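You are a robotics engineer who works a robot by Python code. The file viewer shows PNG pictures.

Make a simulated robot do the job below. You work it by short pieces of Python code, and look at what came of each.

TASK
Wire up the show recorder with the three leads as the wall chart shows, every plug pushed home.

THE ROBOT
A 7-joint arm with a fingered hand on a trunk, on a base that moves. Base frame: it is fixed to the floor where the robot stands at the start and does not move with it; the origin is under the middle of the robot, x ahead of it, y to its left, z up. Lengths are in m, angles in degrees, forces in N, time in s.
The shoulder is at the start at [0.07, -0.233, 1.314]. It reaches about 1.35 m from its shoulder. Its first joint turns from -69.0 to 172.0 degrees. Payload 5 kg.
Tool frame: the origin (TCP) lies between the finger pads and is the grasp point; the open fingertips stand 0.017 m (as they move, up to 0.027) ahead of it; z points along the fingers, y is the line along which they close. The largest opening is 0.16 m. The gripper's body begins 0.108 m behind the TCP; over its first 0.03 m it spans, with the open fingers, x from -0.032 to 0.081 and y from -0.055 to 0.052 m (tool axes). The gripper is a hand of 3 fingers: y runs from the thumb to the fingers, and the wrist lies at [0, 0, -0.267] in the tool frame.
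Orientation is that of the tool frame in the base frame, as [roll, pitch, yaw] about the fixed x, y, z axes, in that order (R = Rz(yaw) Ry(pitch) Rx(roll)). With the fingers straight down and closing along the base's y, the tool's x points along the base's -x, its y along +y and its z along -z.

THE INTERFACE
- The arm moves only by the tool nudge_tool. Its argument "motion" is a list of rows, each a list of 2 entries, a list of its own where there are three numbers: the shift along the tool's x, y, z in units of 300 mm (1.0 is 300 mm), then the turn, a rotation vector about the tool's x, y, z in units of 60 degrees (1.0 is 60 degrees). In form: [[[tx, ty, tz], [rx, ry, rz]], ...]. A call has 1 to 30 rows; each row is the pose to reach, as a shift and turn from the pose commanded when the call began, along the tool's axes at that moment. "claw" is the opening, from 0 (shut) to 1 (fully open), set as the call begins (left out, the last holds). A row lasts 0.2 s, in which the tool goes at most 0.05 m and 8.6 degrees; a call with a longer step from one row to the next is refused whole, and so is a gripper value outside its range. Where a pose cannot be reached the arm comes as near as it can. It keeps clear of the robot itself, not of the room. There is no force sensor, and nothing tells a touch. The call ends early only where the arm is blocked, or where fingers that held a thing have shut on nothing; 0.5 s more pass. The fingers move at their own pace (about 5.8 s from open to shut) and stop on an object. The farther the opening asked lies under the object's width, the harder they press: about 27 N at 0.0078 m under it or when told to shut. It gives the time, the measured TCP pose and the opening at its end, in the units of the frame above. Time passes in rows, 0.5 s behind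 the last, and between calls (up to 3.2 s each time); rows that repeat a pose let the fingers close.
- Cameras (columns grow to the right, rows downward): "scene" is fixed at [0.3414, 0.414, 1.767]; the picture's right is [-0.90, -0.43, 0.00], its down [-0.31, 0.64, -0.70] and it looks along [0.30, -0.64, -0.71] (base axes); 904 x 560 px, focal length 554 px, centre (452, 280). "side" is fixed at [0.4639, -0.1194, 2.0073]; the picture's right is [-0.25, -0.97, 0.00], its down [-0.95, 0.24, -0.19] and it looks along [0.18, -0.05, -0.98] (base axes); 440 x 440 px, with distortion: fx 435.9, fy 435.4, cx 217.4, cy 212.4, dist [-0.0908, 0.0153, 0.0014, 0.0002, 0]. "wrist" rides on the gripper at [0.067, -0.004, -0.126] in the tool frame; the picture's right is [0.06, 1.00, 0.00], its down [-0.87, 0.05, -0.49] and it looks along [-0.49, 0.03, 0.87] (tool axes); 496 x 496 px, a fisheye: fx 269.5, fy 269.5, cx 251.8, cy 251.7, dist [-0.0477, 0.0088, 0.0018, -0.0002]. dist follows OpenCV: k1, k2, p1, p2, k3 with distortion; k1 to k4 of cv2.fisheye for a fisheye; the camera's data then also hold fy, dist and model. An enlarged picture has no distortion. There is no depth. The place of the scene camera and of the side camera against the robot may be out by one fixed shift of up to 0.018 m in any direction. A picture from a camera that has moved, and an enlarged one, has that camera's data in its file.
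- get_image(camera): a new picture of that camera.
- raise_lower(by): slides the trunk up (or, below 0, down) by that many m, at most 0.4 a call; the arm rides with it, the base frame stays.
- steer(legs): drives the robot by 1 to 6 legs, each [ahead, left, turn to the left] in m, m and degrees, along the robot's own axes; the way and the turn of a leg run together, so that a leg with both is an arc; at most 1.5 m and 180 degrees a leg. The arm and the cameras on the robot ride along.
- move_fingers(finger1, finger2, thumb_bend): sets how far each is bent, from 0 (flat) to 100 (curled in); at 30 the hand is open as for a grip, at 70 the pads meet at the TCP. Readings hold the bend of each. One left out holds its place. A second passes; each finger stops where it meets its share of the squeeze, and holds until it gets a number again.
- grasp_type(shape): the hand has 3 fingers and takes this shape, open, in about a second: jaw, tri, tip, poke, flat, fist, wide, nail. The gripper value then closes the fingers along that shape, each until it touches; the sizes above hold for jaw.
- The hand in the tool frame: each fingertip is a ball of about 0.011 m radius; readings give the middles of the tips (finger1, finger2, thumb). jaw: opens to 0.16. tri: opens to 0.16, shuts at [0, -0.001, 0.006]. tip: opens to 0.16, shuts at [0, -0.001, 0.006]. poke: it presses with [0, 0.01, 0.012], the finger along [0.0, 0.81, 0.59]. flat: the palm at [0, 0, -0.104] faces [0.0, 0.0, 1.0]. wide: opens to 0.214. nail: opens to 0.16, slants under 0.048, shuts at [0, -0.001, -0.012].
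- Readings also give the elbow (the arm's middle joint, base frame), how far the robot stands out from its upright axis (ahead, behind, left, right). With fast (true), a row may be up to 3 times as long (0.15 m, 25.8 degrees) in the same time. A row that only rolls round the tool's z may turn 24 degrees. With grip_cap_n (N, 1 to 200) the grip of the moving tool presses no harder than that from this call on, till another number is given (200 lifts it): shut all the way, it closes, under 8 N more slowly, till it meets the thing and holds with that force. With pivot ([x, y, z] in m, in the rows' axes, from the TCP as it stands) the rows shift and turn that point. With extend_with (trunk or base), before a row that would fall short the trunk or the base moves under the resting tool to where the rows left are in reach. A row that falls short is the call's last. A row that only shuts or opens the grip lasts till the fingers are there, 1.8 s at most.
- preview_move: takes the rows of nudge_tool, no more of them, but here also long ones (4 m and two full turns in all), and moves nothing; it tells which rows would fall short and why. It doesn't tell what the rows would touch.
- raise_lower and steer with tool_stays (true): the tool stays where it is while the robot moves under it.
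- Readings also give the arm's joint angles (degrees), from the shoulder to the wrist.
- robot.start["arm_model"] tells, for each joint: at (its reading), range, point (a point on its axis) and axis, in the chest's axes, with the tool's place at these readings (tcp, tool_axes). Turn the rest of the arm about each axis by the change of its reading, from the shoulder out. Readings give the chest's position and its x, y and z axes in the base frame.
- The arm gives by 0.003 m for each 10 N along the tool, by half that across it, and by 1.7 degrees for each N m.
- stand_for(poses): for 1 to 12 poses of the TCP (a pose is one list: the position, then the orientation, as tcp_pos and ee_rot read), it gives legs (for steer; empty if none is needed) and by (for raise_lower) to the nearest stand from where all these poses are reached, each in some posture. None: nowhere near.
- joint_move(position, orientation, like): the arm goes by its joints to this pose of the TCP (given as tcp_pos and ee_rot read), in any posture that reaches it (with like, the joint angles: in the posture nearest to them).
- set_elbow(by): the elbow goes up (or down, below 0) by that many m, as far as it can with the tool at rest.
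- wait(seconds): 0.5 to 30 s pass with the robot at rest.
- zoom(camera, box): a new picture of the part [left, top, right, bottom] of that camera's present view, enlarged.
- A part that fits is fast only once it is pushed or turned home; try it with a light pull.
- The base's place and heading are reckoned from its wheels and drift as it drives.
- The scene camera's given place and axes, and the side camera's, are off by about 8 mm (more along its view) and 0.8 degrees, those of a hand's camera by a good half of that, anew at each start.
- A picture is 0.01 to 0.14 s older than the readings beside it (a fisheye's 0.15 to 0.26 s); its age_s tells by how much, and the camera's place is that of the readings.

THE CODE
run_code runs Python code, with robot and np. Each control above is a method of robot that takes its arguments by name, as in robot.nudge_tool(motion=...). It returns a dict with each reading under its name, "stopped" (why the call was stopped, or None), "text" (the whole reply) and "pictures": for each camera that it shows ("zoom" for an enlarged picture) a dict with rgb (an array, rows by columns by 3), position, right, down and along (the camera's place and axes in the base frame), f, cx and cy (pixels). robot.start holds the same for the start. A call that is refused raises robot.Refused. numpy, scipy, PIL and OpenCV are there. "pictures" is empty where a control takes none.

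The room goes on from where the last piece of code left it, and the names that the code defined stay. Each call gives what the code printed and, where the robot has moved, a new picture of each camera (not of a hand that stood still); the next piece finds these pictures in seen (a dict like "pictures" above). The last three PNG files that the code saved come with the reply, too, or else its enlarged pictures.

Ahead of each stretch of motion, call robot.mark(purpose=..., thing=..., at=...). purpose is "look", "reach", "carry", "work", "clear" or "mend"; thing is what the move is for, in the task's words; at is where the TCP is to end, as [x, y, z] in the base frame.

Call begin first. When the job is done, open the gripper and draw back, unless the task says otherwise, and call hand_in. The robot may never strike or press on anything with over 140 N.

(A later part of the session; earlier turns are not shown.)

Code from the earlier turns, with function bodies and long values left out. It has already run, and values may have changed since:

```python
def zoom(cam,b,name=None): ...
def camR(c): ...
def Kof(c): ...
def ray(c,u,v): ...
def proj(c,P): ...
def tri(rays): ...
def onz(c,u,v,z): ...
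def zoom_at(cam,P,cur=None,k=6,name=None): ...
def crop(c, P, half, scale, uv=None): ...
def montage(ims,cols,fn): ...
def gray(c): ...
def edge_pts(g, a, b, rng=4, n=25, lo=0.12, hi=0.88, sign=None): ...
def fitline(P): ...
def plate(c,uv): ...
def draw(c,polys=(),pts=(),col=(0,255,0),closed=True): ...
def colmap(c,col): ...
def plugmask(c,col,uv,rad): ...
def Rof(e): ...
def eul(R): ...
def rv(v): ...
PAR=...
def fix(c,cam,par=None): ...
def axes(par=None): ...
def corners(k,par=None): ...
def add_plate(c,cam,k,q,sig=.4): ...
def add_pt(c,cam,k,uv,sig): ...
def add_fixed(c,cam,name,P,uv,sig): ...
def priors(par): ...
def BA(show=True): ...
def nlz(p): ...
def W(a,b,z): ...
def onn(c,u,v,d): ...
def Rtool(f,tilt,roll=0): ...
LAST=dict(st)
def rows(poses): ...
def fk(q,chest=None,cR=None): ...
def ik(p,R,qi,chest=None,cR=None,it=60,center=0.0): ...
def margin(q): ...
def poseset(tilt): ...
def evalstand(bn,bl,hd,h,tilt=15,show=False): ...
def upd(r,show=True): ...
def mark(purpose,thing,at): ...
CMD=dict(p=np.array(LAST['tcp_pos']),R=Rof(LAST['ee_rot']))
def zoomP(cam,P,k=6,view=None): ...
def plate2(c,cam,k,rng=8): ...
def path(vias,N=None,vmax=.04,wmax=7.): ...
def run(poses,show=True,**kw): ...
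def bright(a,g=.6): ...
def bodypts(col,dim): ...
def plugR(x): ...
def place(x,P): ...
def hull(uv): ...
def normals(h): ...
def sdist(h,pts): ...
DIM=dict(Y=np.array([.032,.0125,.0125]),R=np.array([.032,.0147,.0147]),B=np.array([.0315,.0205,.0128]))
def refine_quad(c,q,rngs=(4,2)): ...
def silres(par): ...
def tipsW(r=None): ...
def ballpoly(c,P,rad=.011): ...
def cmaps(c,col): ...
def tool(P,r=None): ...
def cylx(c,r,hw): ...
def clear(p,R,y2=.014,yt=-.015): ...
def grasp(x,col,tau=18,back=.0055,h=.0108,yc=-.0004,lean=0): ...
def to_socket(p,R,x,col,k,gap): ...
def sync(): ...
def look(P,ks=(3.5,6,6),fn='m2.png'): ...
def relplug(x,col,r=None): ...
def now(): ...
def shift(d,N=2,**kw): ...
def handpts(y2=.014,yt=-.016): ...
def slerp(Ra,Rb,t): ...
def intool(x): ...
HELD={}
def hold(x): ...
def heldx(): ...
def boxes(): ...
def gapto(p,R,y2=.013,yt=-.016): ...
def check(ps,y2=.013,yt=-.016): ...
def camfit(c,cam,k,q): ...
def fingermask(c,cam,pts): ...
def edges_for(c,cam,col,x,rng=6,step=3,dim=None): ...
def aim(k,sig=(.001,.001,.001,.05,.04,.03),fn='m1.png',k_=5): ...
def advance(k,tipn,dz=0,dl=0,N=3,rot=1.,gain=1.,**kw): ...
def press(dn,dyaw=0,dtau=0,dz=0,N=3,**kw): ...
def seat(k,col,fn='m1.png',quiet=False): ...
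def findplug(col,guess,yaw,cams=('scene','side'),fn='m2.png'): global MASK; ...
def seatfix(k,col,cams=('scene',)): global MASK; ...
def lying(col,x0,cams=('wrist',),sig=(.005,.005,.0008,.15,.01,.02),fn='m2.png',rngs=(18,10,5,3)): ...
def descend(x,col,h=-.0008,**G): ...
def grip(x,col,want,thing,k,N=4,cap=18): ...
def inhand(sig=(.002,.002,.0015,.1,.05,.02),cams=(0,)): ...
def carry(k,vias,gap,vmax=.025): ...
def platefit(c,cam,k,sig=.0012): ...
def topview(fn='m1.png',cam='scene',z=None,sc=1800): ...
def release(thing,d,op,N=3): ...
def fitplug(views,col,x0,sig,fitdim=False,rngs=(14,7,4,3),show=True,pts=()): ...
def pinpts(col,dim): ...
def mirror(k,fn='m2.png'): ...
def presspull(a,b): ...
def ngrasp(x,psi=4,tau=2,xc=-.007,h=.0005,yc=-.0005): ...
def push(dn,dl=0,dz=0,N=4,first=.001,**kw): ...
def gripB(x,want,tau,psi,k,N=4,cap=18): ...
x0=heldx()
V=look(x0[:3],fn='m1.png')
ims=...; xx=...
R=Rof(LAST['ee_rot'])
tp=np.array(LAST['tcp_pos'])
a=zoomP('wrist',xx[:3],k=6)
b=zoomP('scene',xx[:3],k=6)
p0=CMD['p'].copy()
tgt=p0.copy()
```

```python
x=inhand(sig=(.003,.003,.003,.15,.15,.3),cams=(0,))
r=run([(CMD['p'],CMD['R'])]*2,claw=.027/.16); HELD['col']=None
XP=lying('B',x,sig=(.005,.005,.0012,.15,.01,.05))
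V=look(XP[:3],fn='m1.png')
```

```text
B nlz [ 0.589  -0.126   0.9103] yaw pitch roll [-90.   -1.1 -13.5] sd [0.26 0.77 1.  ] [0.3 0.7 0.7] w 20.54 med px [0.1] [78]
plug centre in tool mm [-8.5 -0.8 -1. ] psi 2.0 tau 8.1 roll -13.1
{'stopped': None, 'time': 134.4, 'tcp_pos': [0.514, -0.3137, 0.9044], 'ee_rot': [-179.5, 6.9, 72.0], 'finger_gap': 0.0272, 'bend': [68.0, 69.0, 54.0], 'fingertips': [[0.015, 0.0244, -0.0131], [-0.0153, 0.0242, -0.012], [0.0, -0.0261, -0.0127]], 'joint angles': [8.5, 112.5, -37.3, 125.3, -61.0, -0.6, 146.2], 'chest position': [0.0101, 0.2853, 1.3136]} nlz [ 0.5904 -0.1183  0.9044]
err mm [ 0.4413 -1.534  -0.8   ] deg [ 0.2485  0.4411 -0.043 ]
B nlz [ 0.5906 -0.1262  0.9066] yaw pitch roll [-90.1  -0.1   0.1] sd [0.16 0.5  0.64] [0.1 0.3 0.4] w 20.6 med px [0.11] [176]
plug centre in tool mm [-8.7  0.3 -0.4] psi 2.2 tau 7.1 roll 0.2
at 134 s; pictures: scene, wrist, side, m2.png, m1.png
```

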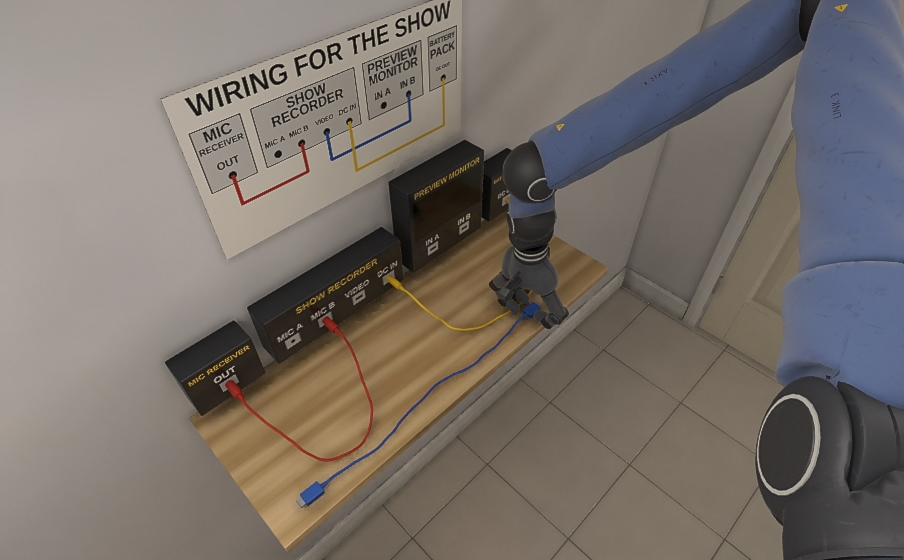

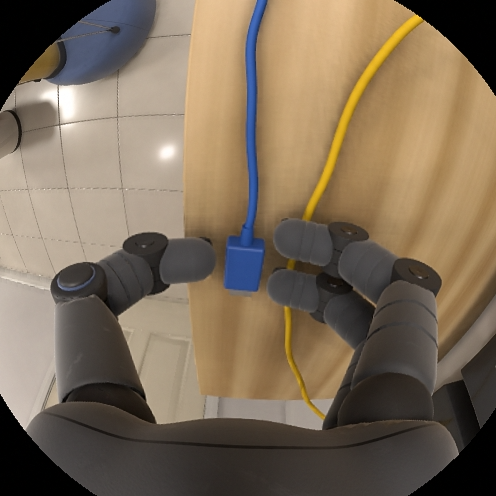

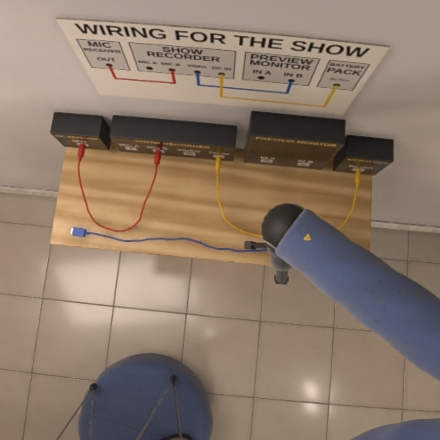

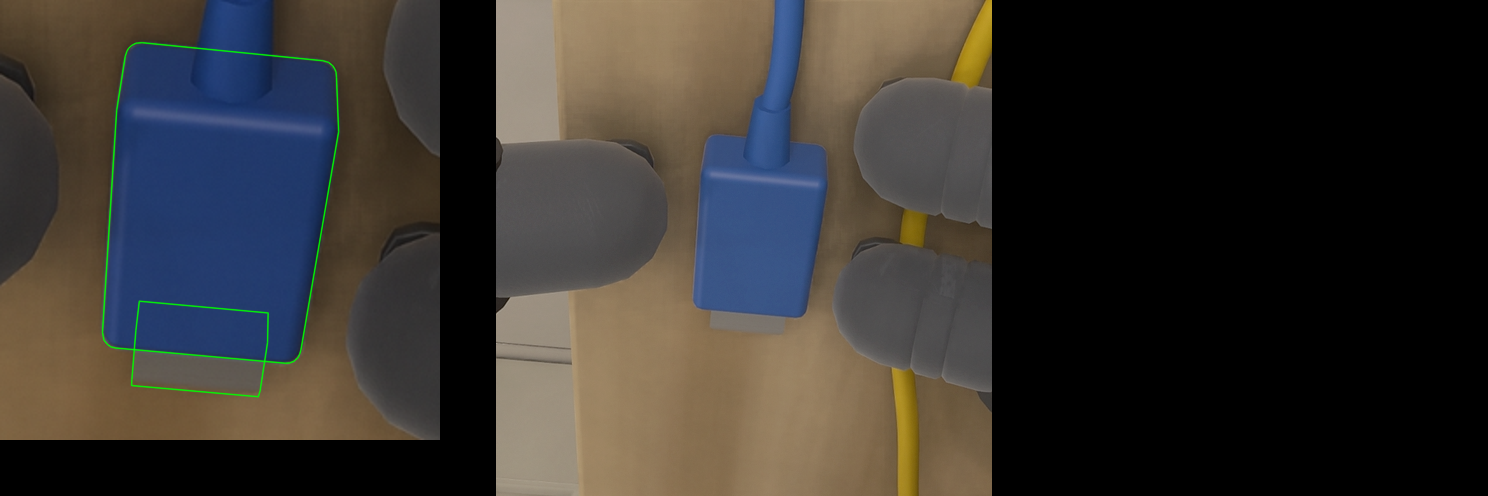

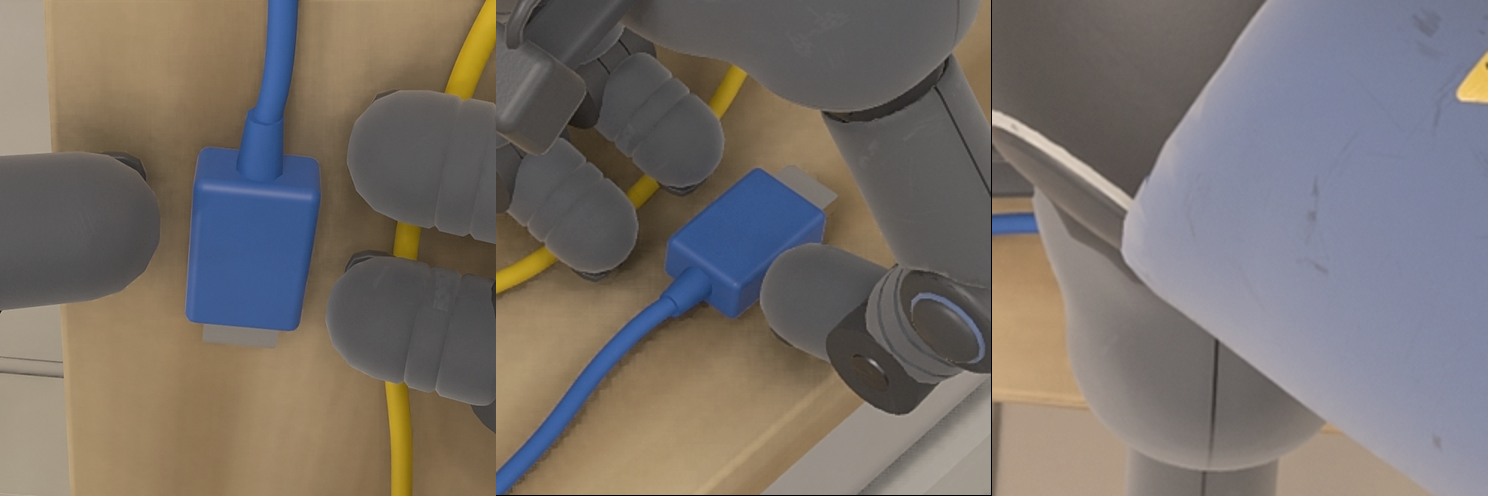

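```python
d=W(.0003,.0009,.0009)
mark('reach','blue lead plug',CMD['p']+d)
r=run([(CMD['p']+d,CMD['R'])]*4,claw=0,grip_cap_n=8)
mark('carry','blue lead plug',PAR['INB']-.05*axes()[0])
p0=CMD['p'].copy(); r=run([(p0+[0,0,z],CMD['R']) for z in(.0002,.003,.008,.014,.02)],claw=0,grip_cap_n=18)
now(); HELD.update(col='B',c=np.array([-.0092,-.0003,.0003]),R=Rof(LAST['ee_rot']).T@plugR(XP))
x=inhand(sig=(.003,.003,.002,.15,.15,.3),cams=(0,))
def contacts(x):
    R=Rof(LAST['ee_rot']); tp=np.array(LAST['tcp_pos'])
    for nm,t in zip(('f1','f2','th'),LAST['fingertips']):
        q=plugR(x).T@(tp+R@np.array(t)-x[:3]); cl=np.clip(q,-DIM['B']/2,DIM['B']/2); print(nm,np.round(q*1000,1),'dist',round(np.linalg.norm(q-cl)*1000,1))
contacts(x)
```

```text
{'stopped': None, 'time': 135.7, 'tcp_pos': [0.5145, -0.3119, 0.9051], 'ee_rot': [-179.5, 6.9, 72.0], 'finger_gap': 0.0111, 'bend': [74.0, 71.0, 56.0], 'fingertips': [[0.0154, 0.0087, -0.0107], [-0.0148, 0.0176, -0.0122], [0.0007, -0.0221, -0.0132]], 'joint angles': [8.4, 112.4, -37.0, 125.3, -61.2, -0.5, 146.3], 'chest position': [0.0102, 0.2852, 1.3136]} nlz [ 0.5903 -0.1164  0.9051]
err mm [-0.0067 -0.5718 -1.    ] deg [ 0.2485  0.4411 -0.043 ]
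{'stopped': None, 'time': 137.1, 'tcp_pos': [0.5151, -0.3126, 0.9248], 'ee_rot': [-179.6, 6.9, 72.0], 'finger_gap': 0.0076, 'bend': [74.0, 72.0, 57.0], 'fingertips': [[0.0154, 0.0087, -0.0107], [-0.0146, 0.0177, -0.0107], [0.0002, -0.019, -0.0125]], 'joint angles': [9.5, 114.0, -36.6, 125.9, -61.7, 1.2, 146.5], 'chest position': [0.0099, 0.2854, 1.3136]} nlz [ 0.5911 -0.1169  0.9248]
err mm [ 0.7971 -1.0234 -1.3   ] deg [ 0.2179  0.3467 -0.0309]
B nlz [ 0.591  -0.1255  0.9252] yaw pitch roll [-89.6  -0.2  -6.3] sd [0.23 0.68 0.9 ] [0.3 0.8 0.7] w 20.52 med px [0.1] [78]
plug centre in tool mm [-9.3 -0.6  1.2] psi 1.7 tau 7.0 roll -6.0
f1 [-26.2   7.6   9.6] dist 11.2
f2 [ 3.3 17.1 14.3] dist 10.7
th [-10.6 -19.8  10.5] dist 10.6
at 137 s; pictures: scene, wrist, side, m1.png, m2.png
```

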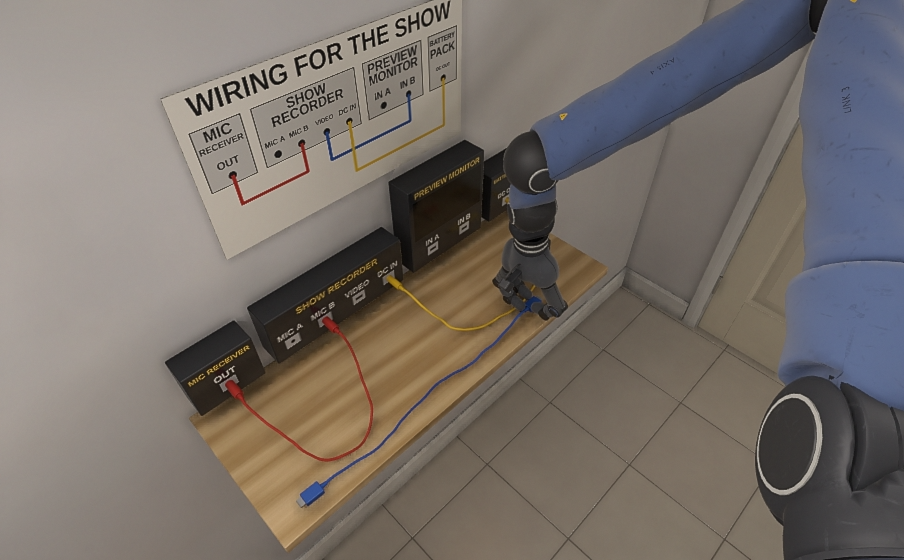

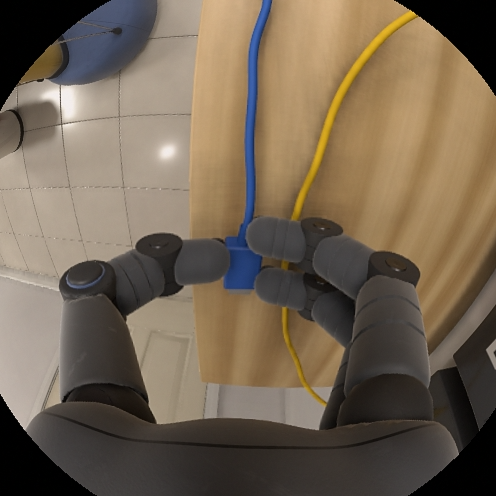

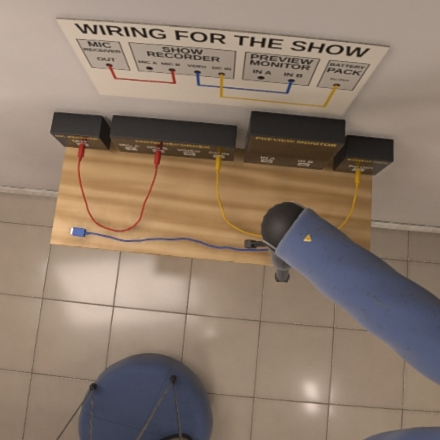

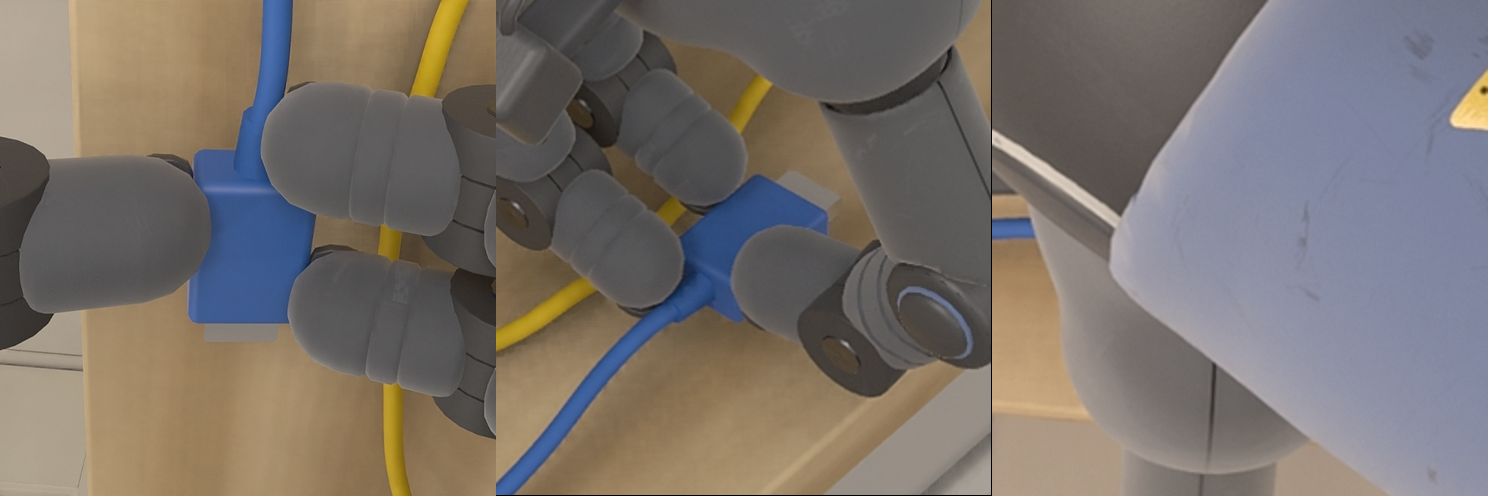

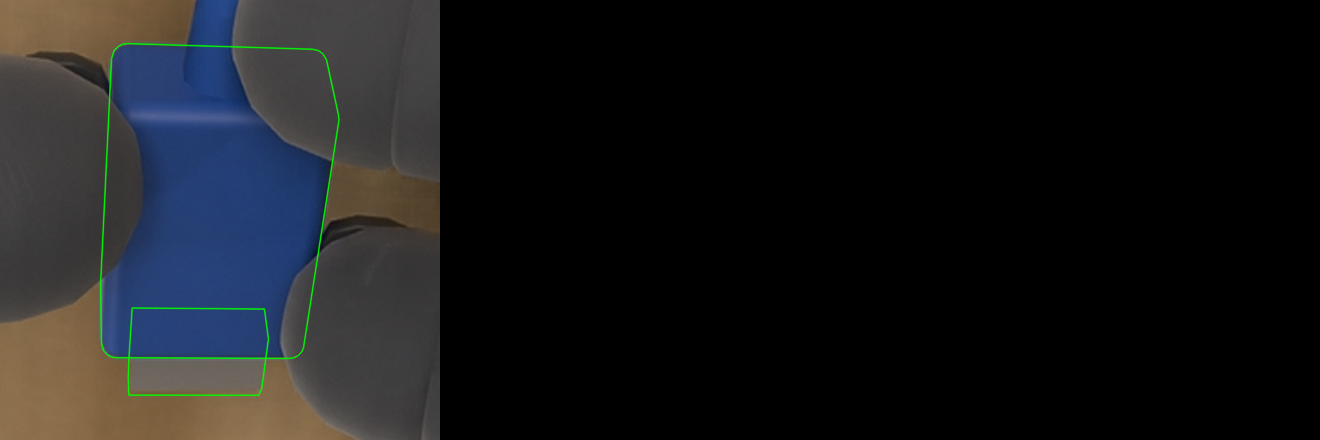

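```python
x=inhand(sig=(.003,.003,.002,.15,.15,.3),cams=(0,1)); contacts(x)
x=inhand(sig=(.001,.001,.001,.15,.15,.3),cams=(0,)); contacts(x)
ps=carry('INB',[(.593,-.20,.985,.03),(.61,-.272,1.085,.25),(.665,-.195,1.04,.72),(.725,-.147,.992,1.)],.019,vmax=.026)
for p,R in ps: print(np.round(nlz(p),3),gapto(p,R,.0175,-.019))
```

```text
B nlz [ 0.591  -0.1255  0.9253] yaw pitch roll [-89.6  -0.5  -6.3] sd [0.08 0.26 0.32] [0.2 0.6 0.6] w 20.54 med px [0.15, 1.7] [81, 33]
plug centre in tool mm [-9.3 -0.6  1.1] psi 1.7 tau 7.3 roll -6.1
f1 [-26.2   7.7   9.4] dist 11.1
f2 [ 3.3 17.1 14.2] dist 10.7
th [-10.6 -19.8  10.3] dist 10.5
B nlz [ 0.591  -0.1256  0.9251] yaw pitch roll [-89.6  -0.1  -6.4] sd [0.13 0.38 0.51] [0.3 0.7 0.7] w 20.53 med px [0.11] [79]
plug centre in tool mm [-9.3 -0.6  1.3] psi 1.7 tau 6.9 roll -6.2
f1 [-26.3   7.6   9.7] dist 11.2
f2 [ 3.2 17.  14.4] dist 10.8
th [-10.6 -19.9  10.5] dist 10.6
gap when home (1.1, 'f2d')
32 rows; min gap (20.1, 'f2d', 31) every row is in reach
[ 0.591 -0.122  0.928] (121.7, 'f2m')
[ 0.591 -0.128  0.932] (121.7, 'f2m')
[ 0.591 -0.135  0.935] (121.6, 'f2m')
[ 0.591 -0.142  0.94 ] (121.5, 'f2m')
[ 0.592 -0.15   0.945] (121.3, 'f2m')
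[ 0.592 -0.16   0.951] (121.1, 'f2m')
[ 0.592 -0.17   0.959] (120.7, 'f2m')
[ 0.592 -0.182  0.969] (120.3, 'f2m')
[ 0.593 -0.194  0.979] (120.2, 'f2m')
[ 0.593 -0.208  0.993] (118.8, 'f2m')
[ 0.595 -0.224  1.013] (116.9, 'f2m')
[ 0.598 -0.241  1.038] (115.9, 'f2m')
[ 0.602 -0.257  1.062] (118.5, 'f2m')
[ 0.606 -0.269  1.08 ] (121.3, 'f2m')
[ 0.611 -0.272  1.085] (117.6, 'f2m')
[ 0.618 -0.265  1.082] (107.3, 'f2m')
[ 0.627 -0.253  1.075] (96.6, 'f2m')
[ 0.636 -0.236  1.066] (90.9, 'f2m')
[ 0.647 -0.219  1.056] (87.5, 'f2m')
[ 0.658 -0.204  1.046] (84.4, 'f2m')
[ 0.668 -0.192  1.038] (81.1, 'f2m')
[ 0.679 -0.18   1.027] (78.3, 'f2m')
[ 0.69  -0.168  1.016] (75.4, 'f2m')
[ 0.701 -0.159  1.007] (70.5, 'f2d')
[ 0.711 -0.152  0.999] (63.3, 'f2d')
[ 0.719 -0.148  0.994] (55.8, 'f2d')
[ 0.727 -0.147  0.991] (48.4, 'f2d')
[ 0.734 -0.146  0.989] (41.6, 'f2d')
[ 0.74  -0.145  0.988] (35.5, 'f2d')
[ 0.745 -0.145  0.987] (30.1, 'f2d')
[ 0.75  -0.145  0.986] (25.1, 'f2d')
[ 0.755 -0.145  0.985] (20.3, 'f2d')
at 137 s; pictures: scene, wrist, side, m1.png, m2.png
```

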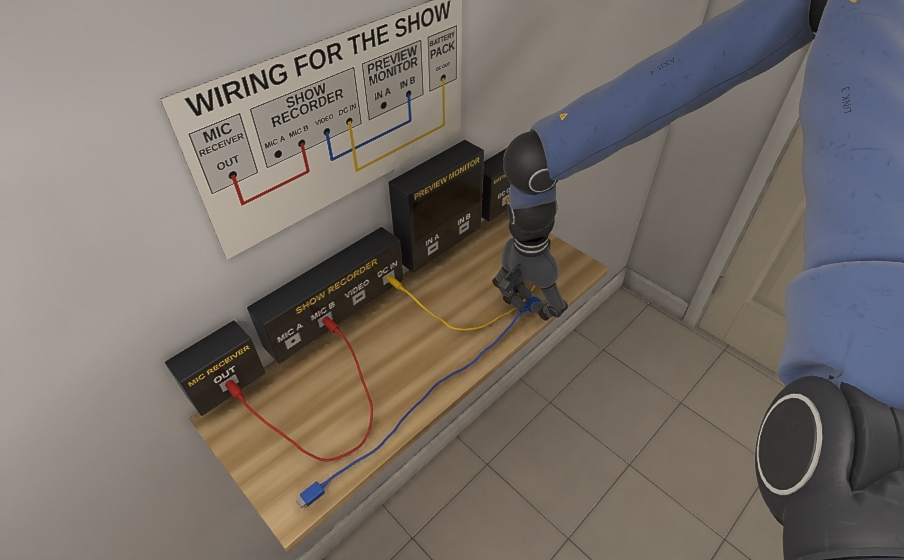

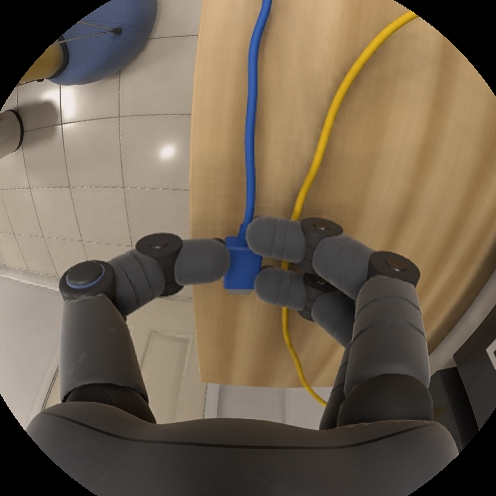

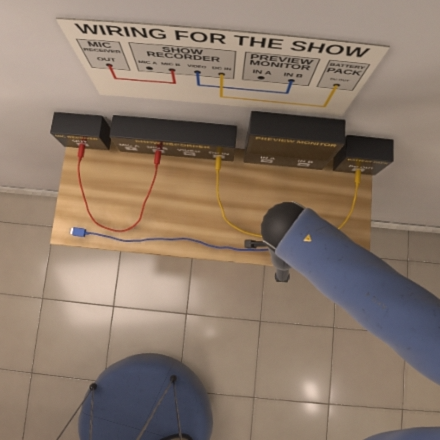

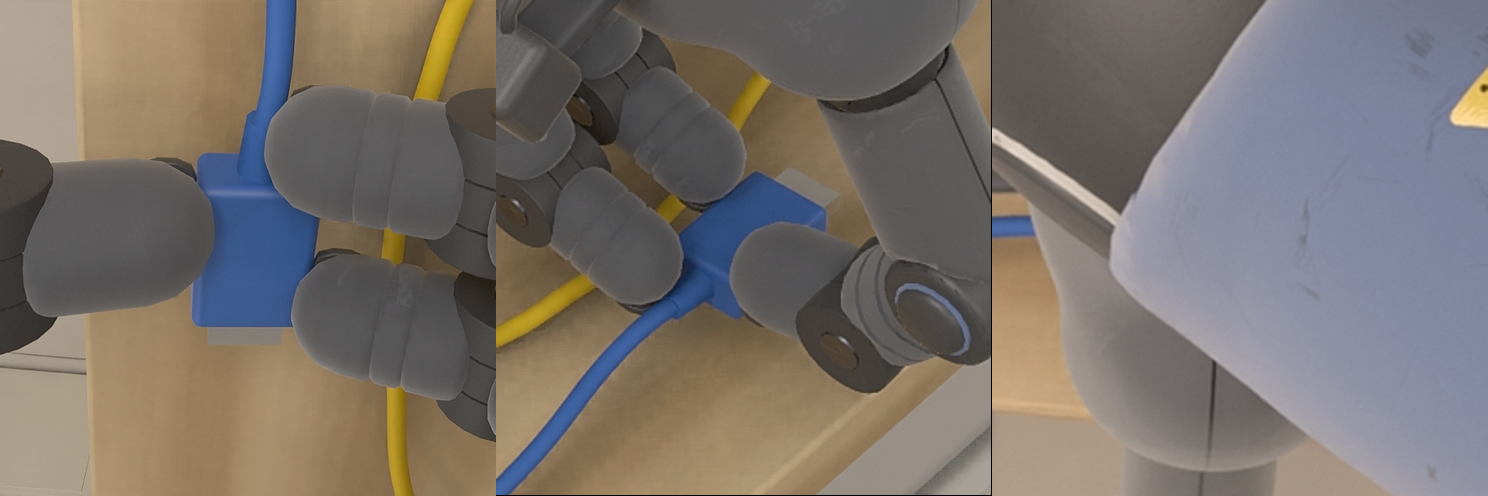

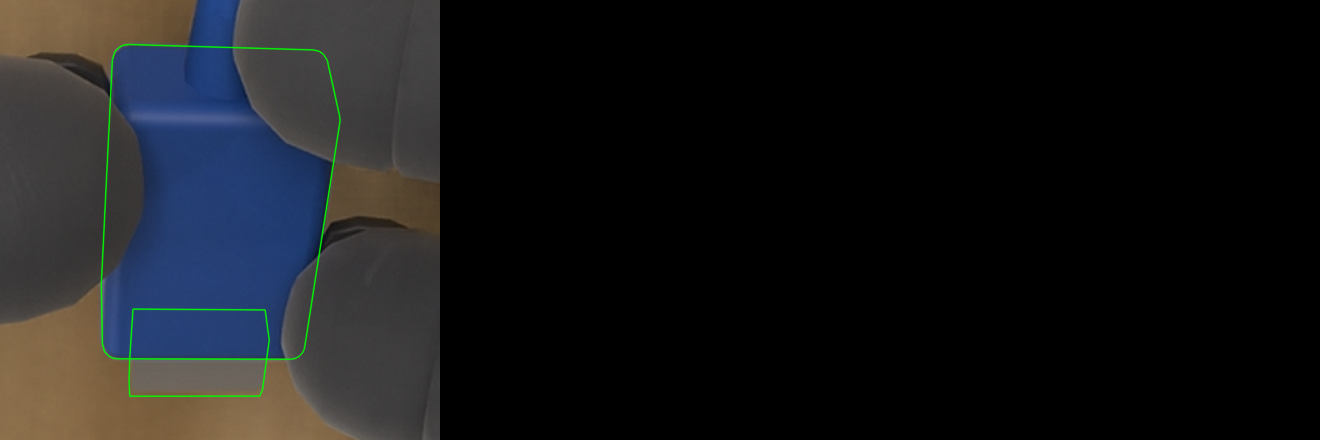

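```python
mark('carry','blue lead plug',ps[-1][0])
PS=ps; r=run(PS[:15])
x=inhand(sig=(.001,.001,.001,.1,.1,.15),cams=(0,)); contacts(x)
```

```text
{'stopped': None, 'time': 140.6, 'tcp_pos': [0.4798, -0.4645, 1.0819], 'ee_rot': [178.8, 6.1, 95.4], 'finger_gap': 0.0075, 'bend': [74.0, 72.0, 58.0], 'fingertips': [[0.0154, 0.0087, -0.0107], [-0.0146, 0.0177, -0.0107], [0.0002, -0.019, -0.0125]], 'joint angles': [20.5, 133.9, -51.7, 117.3, -50.9, 19.1, 104.6], 'chest position': [0.009, 0.2831, 1.3147]} nlz [ 0.6101 -0.2717  1.0819]
err mm [-1.2221  0.0717 -2.9694] deg [-0.2295  0.0257 -0.1332]
B nlz [ 0.6123 -0.2806  1.0838] yaw pitch roll [-66.   -1.2  -3.6] sd [0.06 0.39 0.51] [0.3 0.7 0.6] w 20.58 med px [0.09] [79]
plug centre in tool mm [-9.3 -0.7  1.4] psi 1.5 tau 7.2 roll -4.8
f1 [-26.2   7.9   9.6] dist 11.1
f2 [ 3.3 17.4 14.1] dist 10.8
th [-10.6 -19.6  11.1] dist 10.6
at 141 s; pictures: scene, wrist, side, m1.png, m2.png
```

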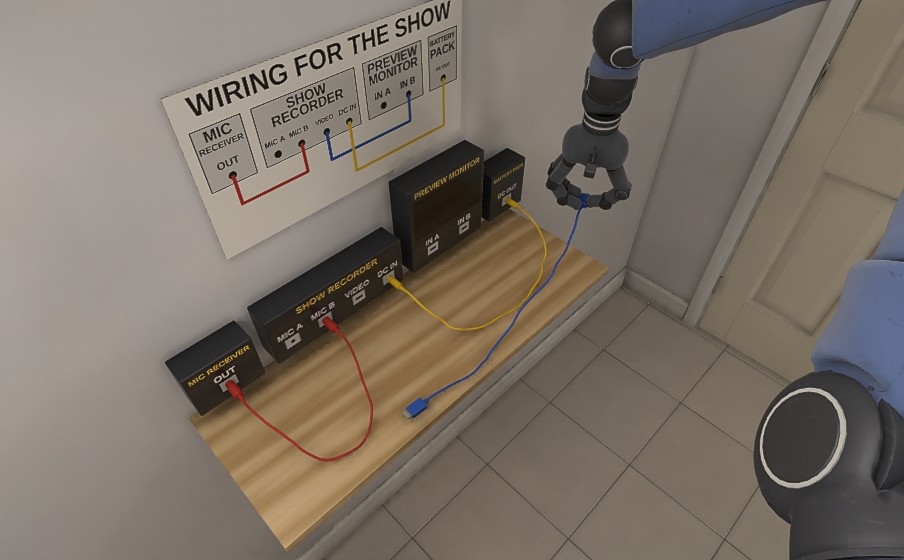

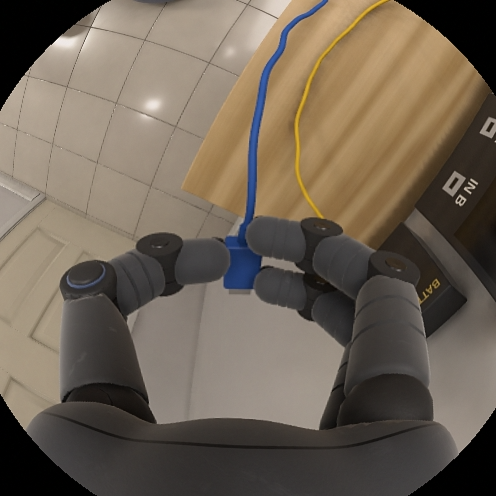

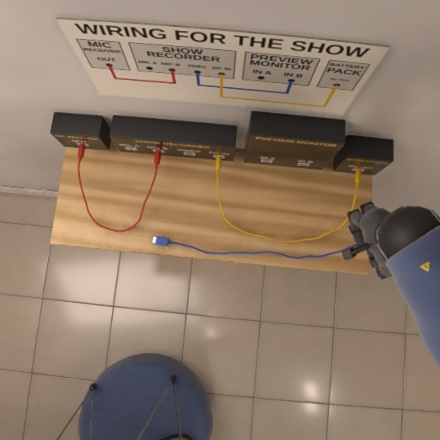

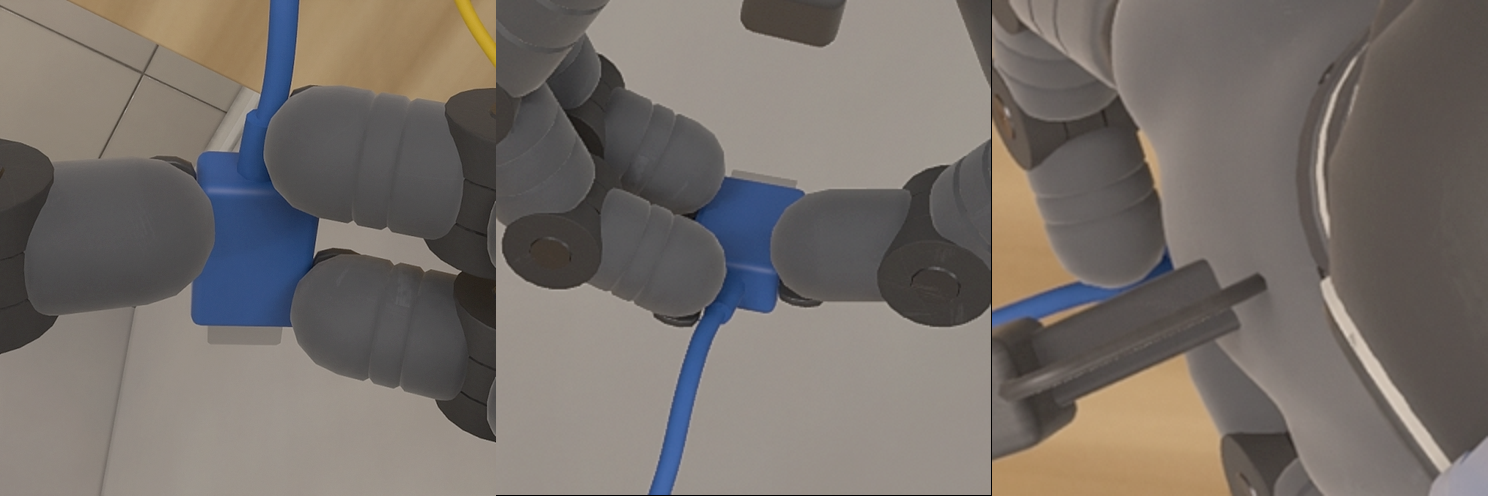

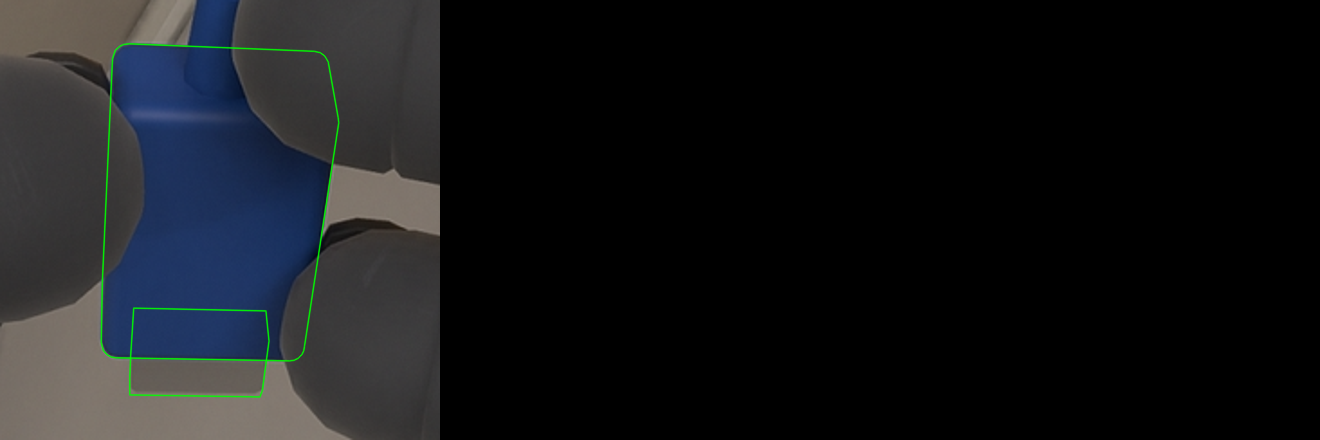

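```python
c=zoomP('scene',x[:3],k=6); xs,dim,im,E=fitplug([(c,'scene')],'B',x,(.004,.004,.004,.1,.1,.15)); intool(xs)
ps=carry('INB',[(.665,-.195,1.04,.63),(.725,-.147,.992,1.)],.019,vmax=.026)
mark('carry','blue lead plug',ps[-1][0]); r=run(ps)
xw=aim('INB',sig=(.001,.001,.001,.05,.04,.08),k_=4.5); mirror('INB')
```

```text
B nlz [ 0.6132 -0.2806  1.0846] yaw pitch roll [-65.1  -0.6  -3.1] sd [0.36 2.24 1.7 ] [0.9 0.9 1.4] w 20.66 med px [0.06] [35]
plug centre in tool mm [-9.7  0.1  0.6] psi 0.7 tau 6.7 roll -4.2
gap when home (1.0, 'f2d')
18 rows; min gap (20.0, 'f2d', 17) every row is in reach
{'stopped': None, 'time': 144.6, 'tcp_pos': [0.661, -0.3967, 0.9885], 'ee_rot': [175.2, 7.9, 161.2], 'finger_gap': 0.0072, 'bend': [74.0, 72.0, 58.0], 'fingertips': [[0.0154, 0.0087, -0.0107], [-0.0146, 0.0177, -0.0107], [-0.0003, -0.0187, -0.0117]], 'joint angles': [2.4, 120.5, -34.7, 107.8, -41.7, 17.4, 47.4], 'chest position': [0.0107, 0.2837, 1.3133]} nlz [ 0.757  -0.1458  0.9885]
err mm [ 1.7015 -0.9929  3.0018] deg [-0.0647 -0.5731  0.3447]
B nlz [ 0.7663 -0.1458  0.9874] yaw pitch roll [0.  1.  0.5] sd [0.4  0.09 0.49] [0.2 0.5 0.5] w 20.54 med px [0.1] [99]
plug centre in tool mm [-9.3 -0.8  1.5] psi 1.6 tau 6.5 roll -4.5
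plate INB cam offset mm [-1.   -0.72  1.95] med px 0.06 [40, 40, 2, 21]
tip - socket (n,l,z) mm [-9.05 -1.33  4.54] face [-18.35  -1.34   4.38]
at 145 s; pictures: scene, wrist, side, m1.png, m2.png
```

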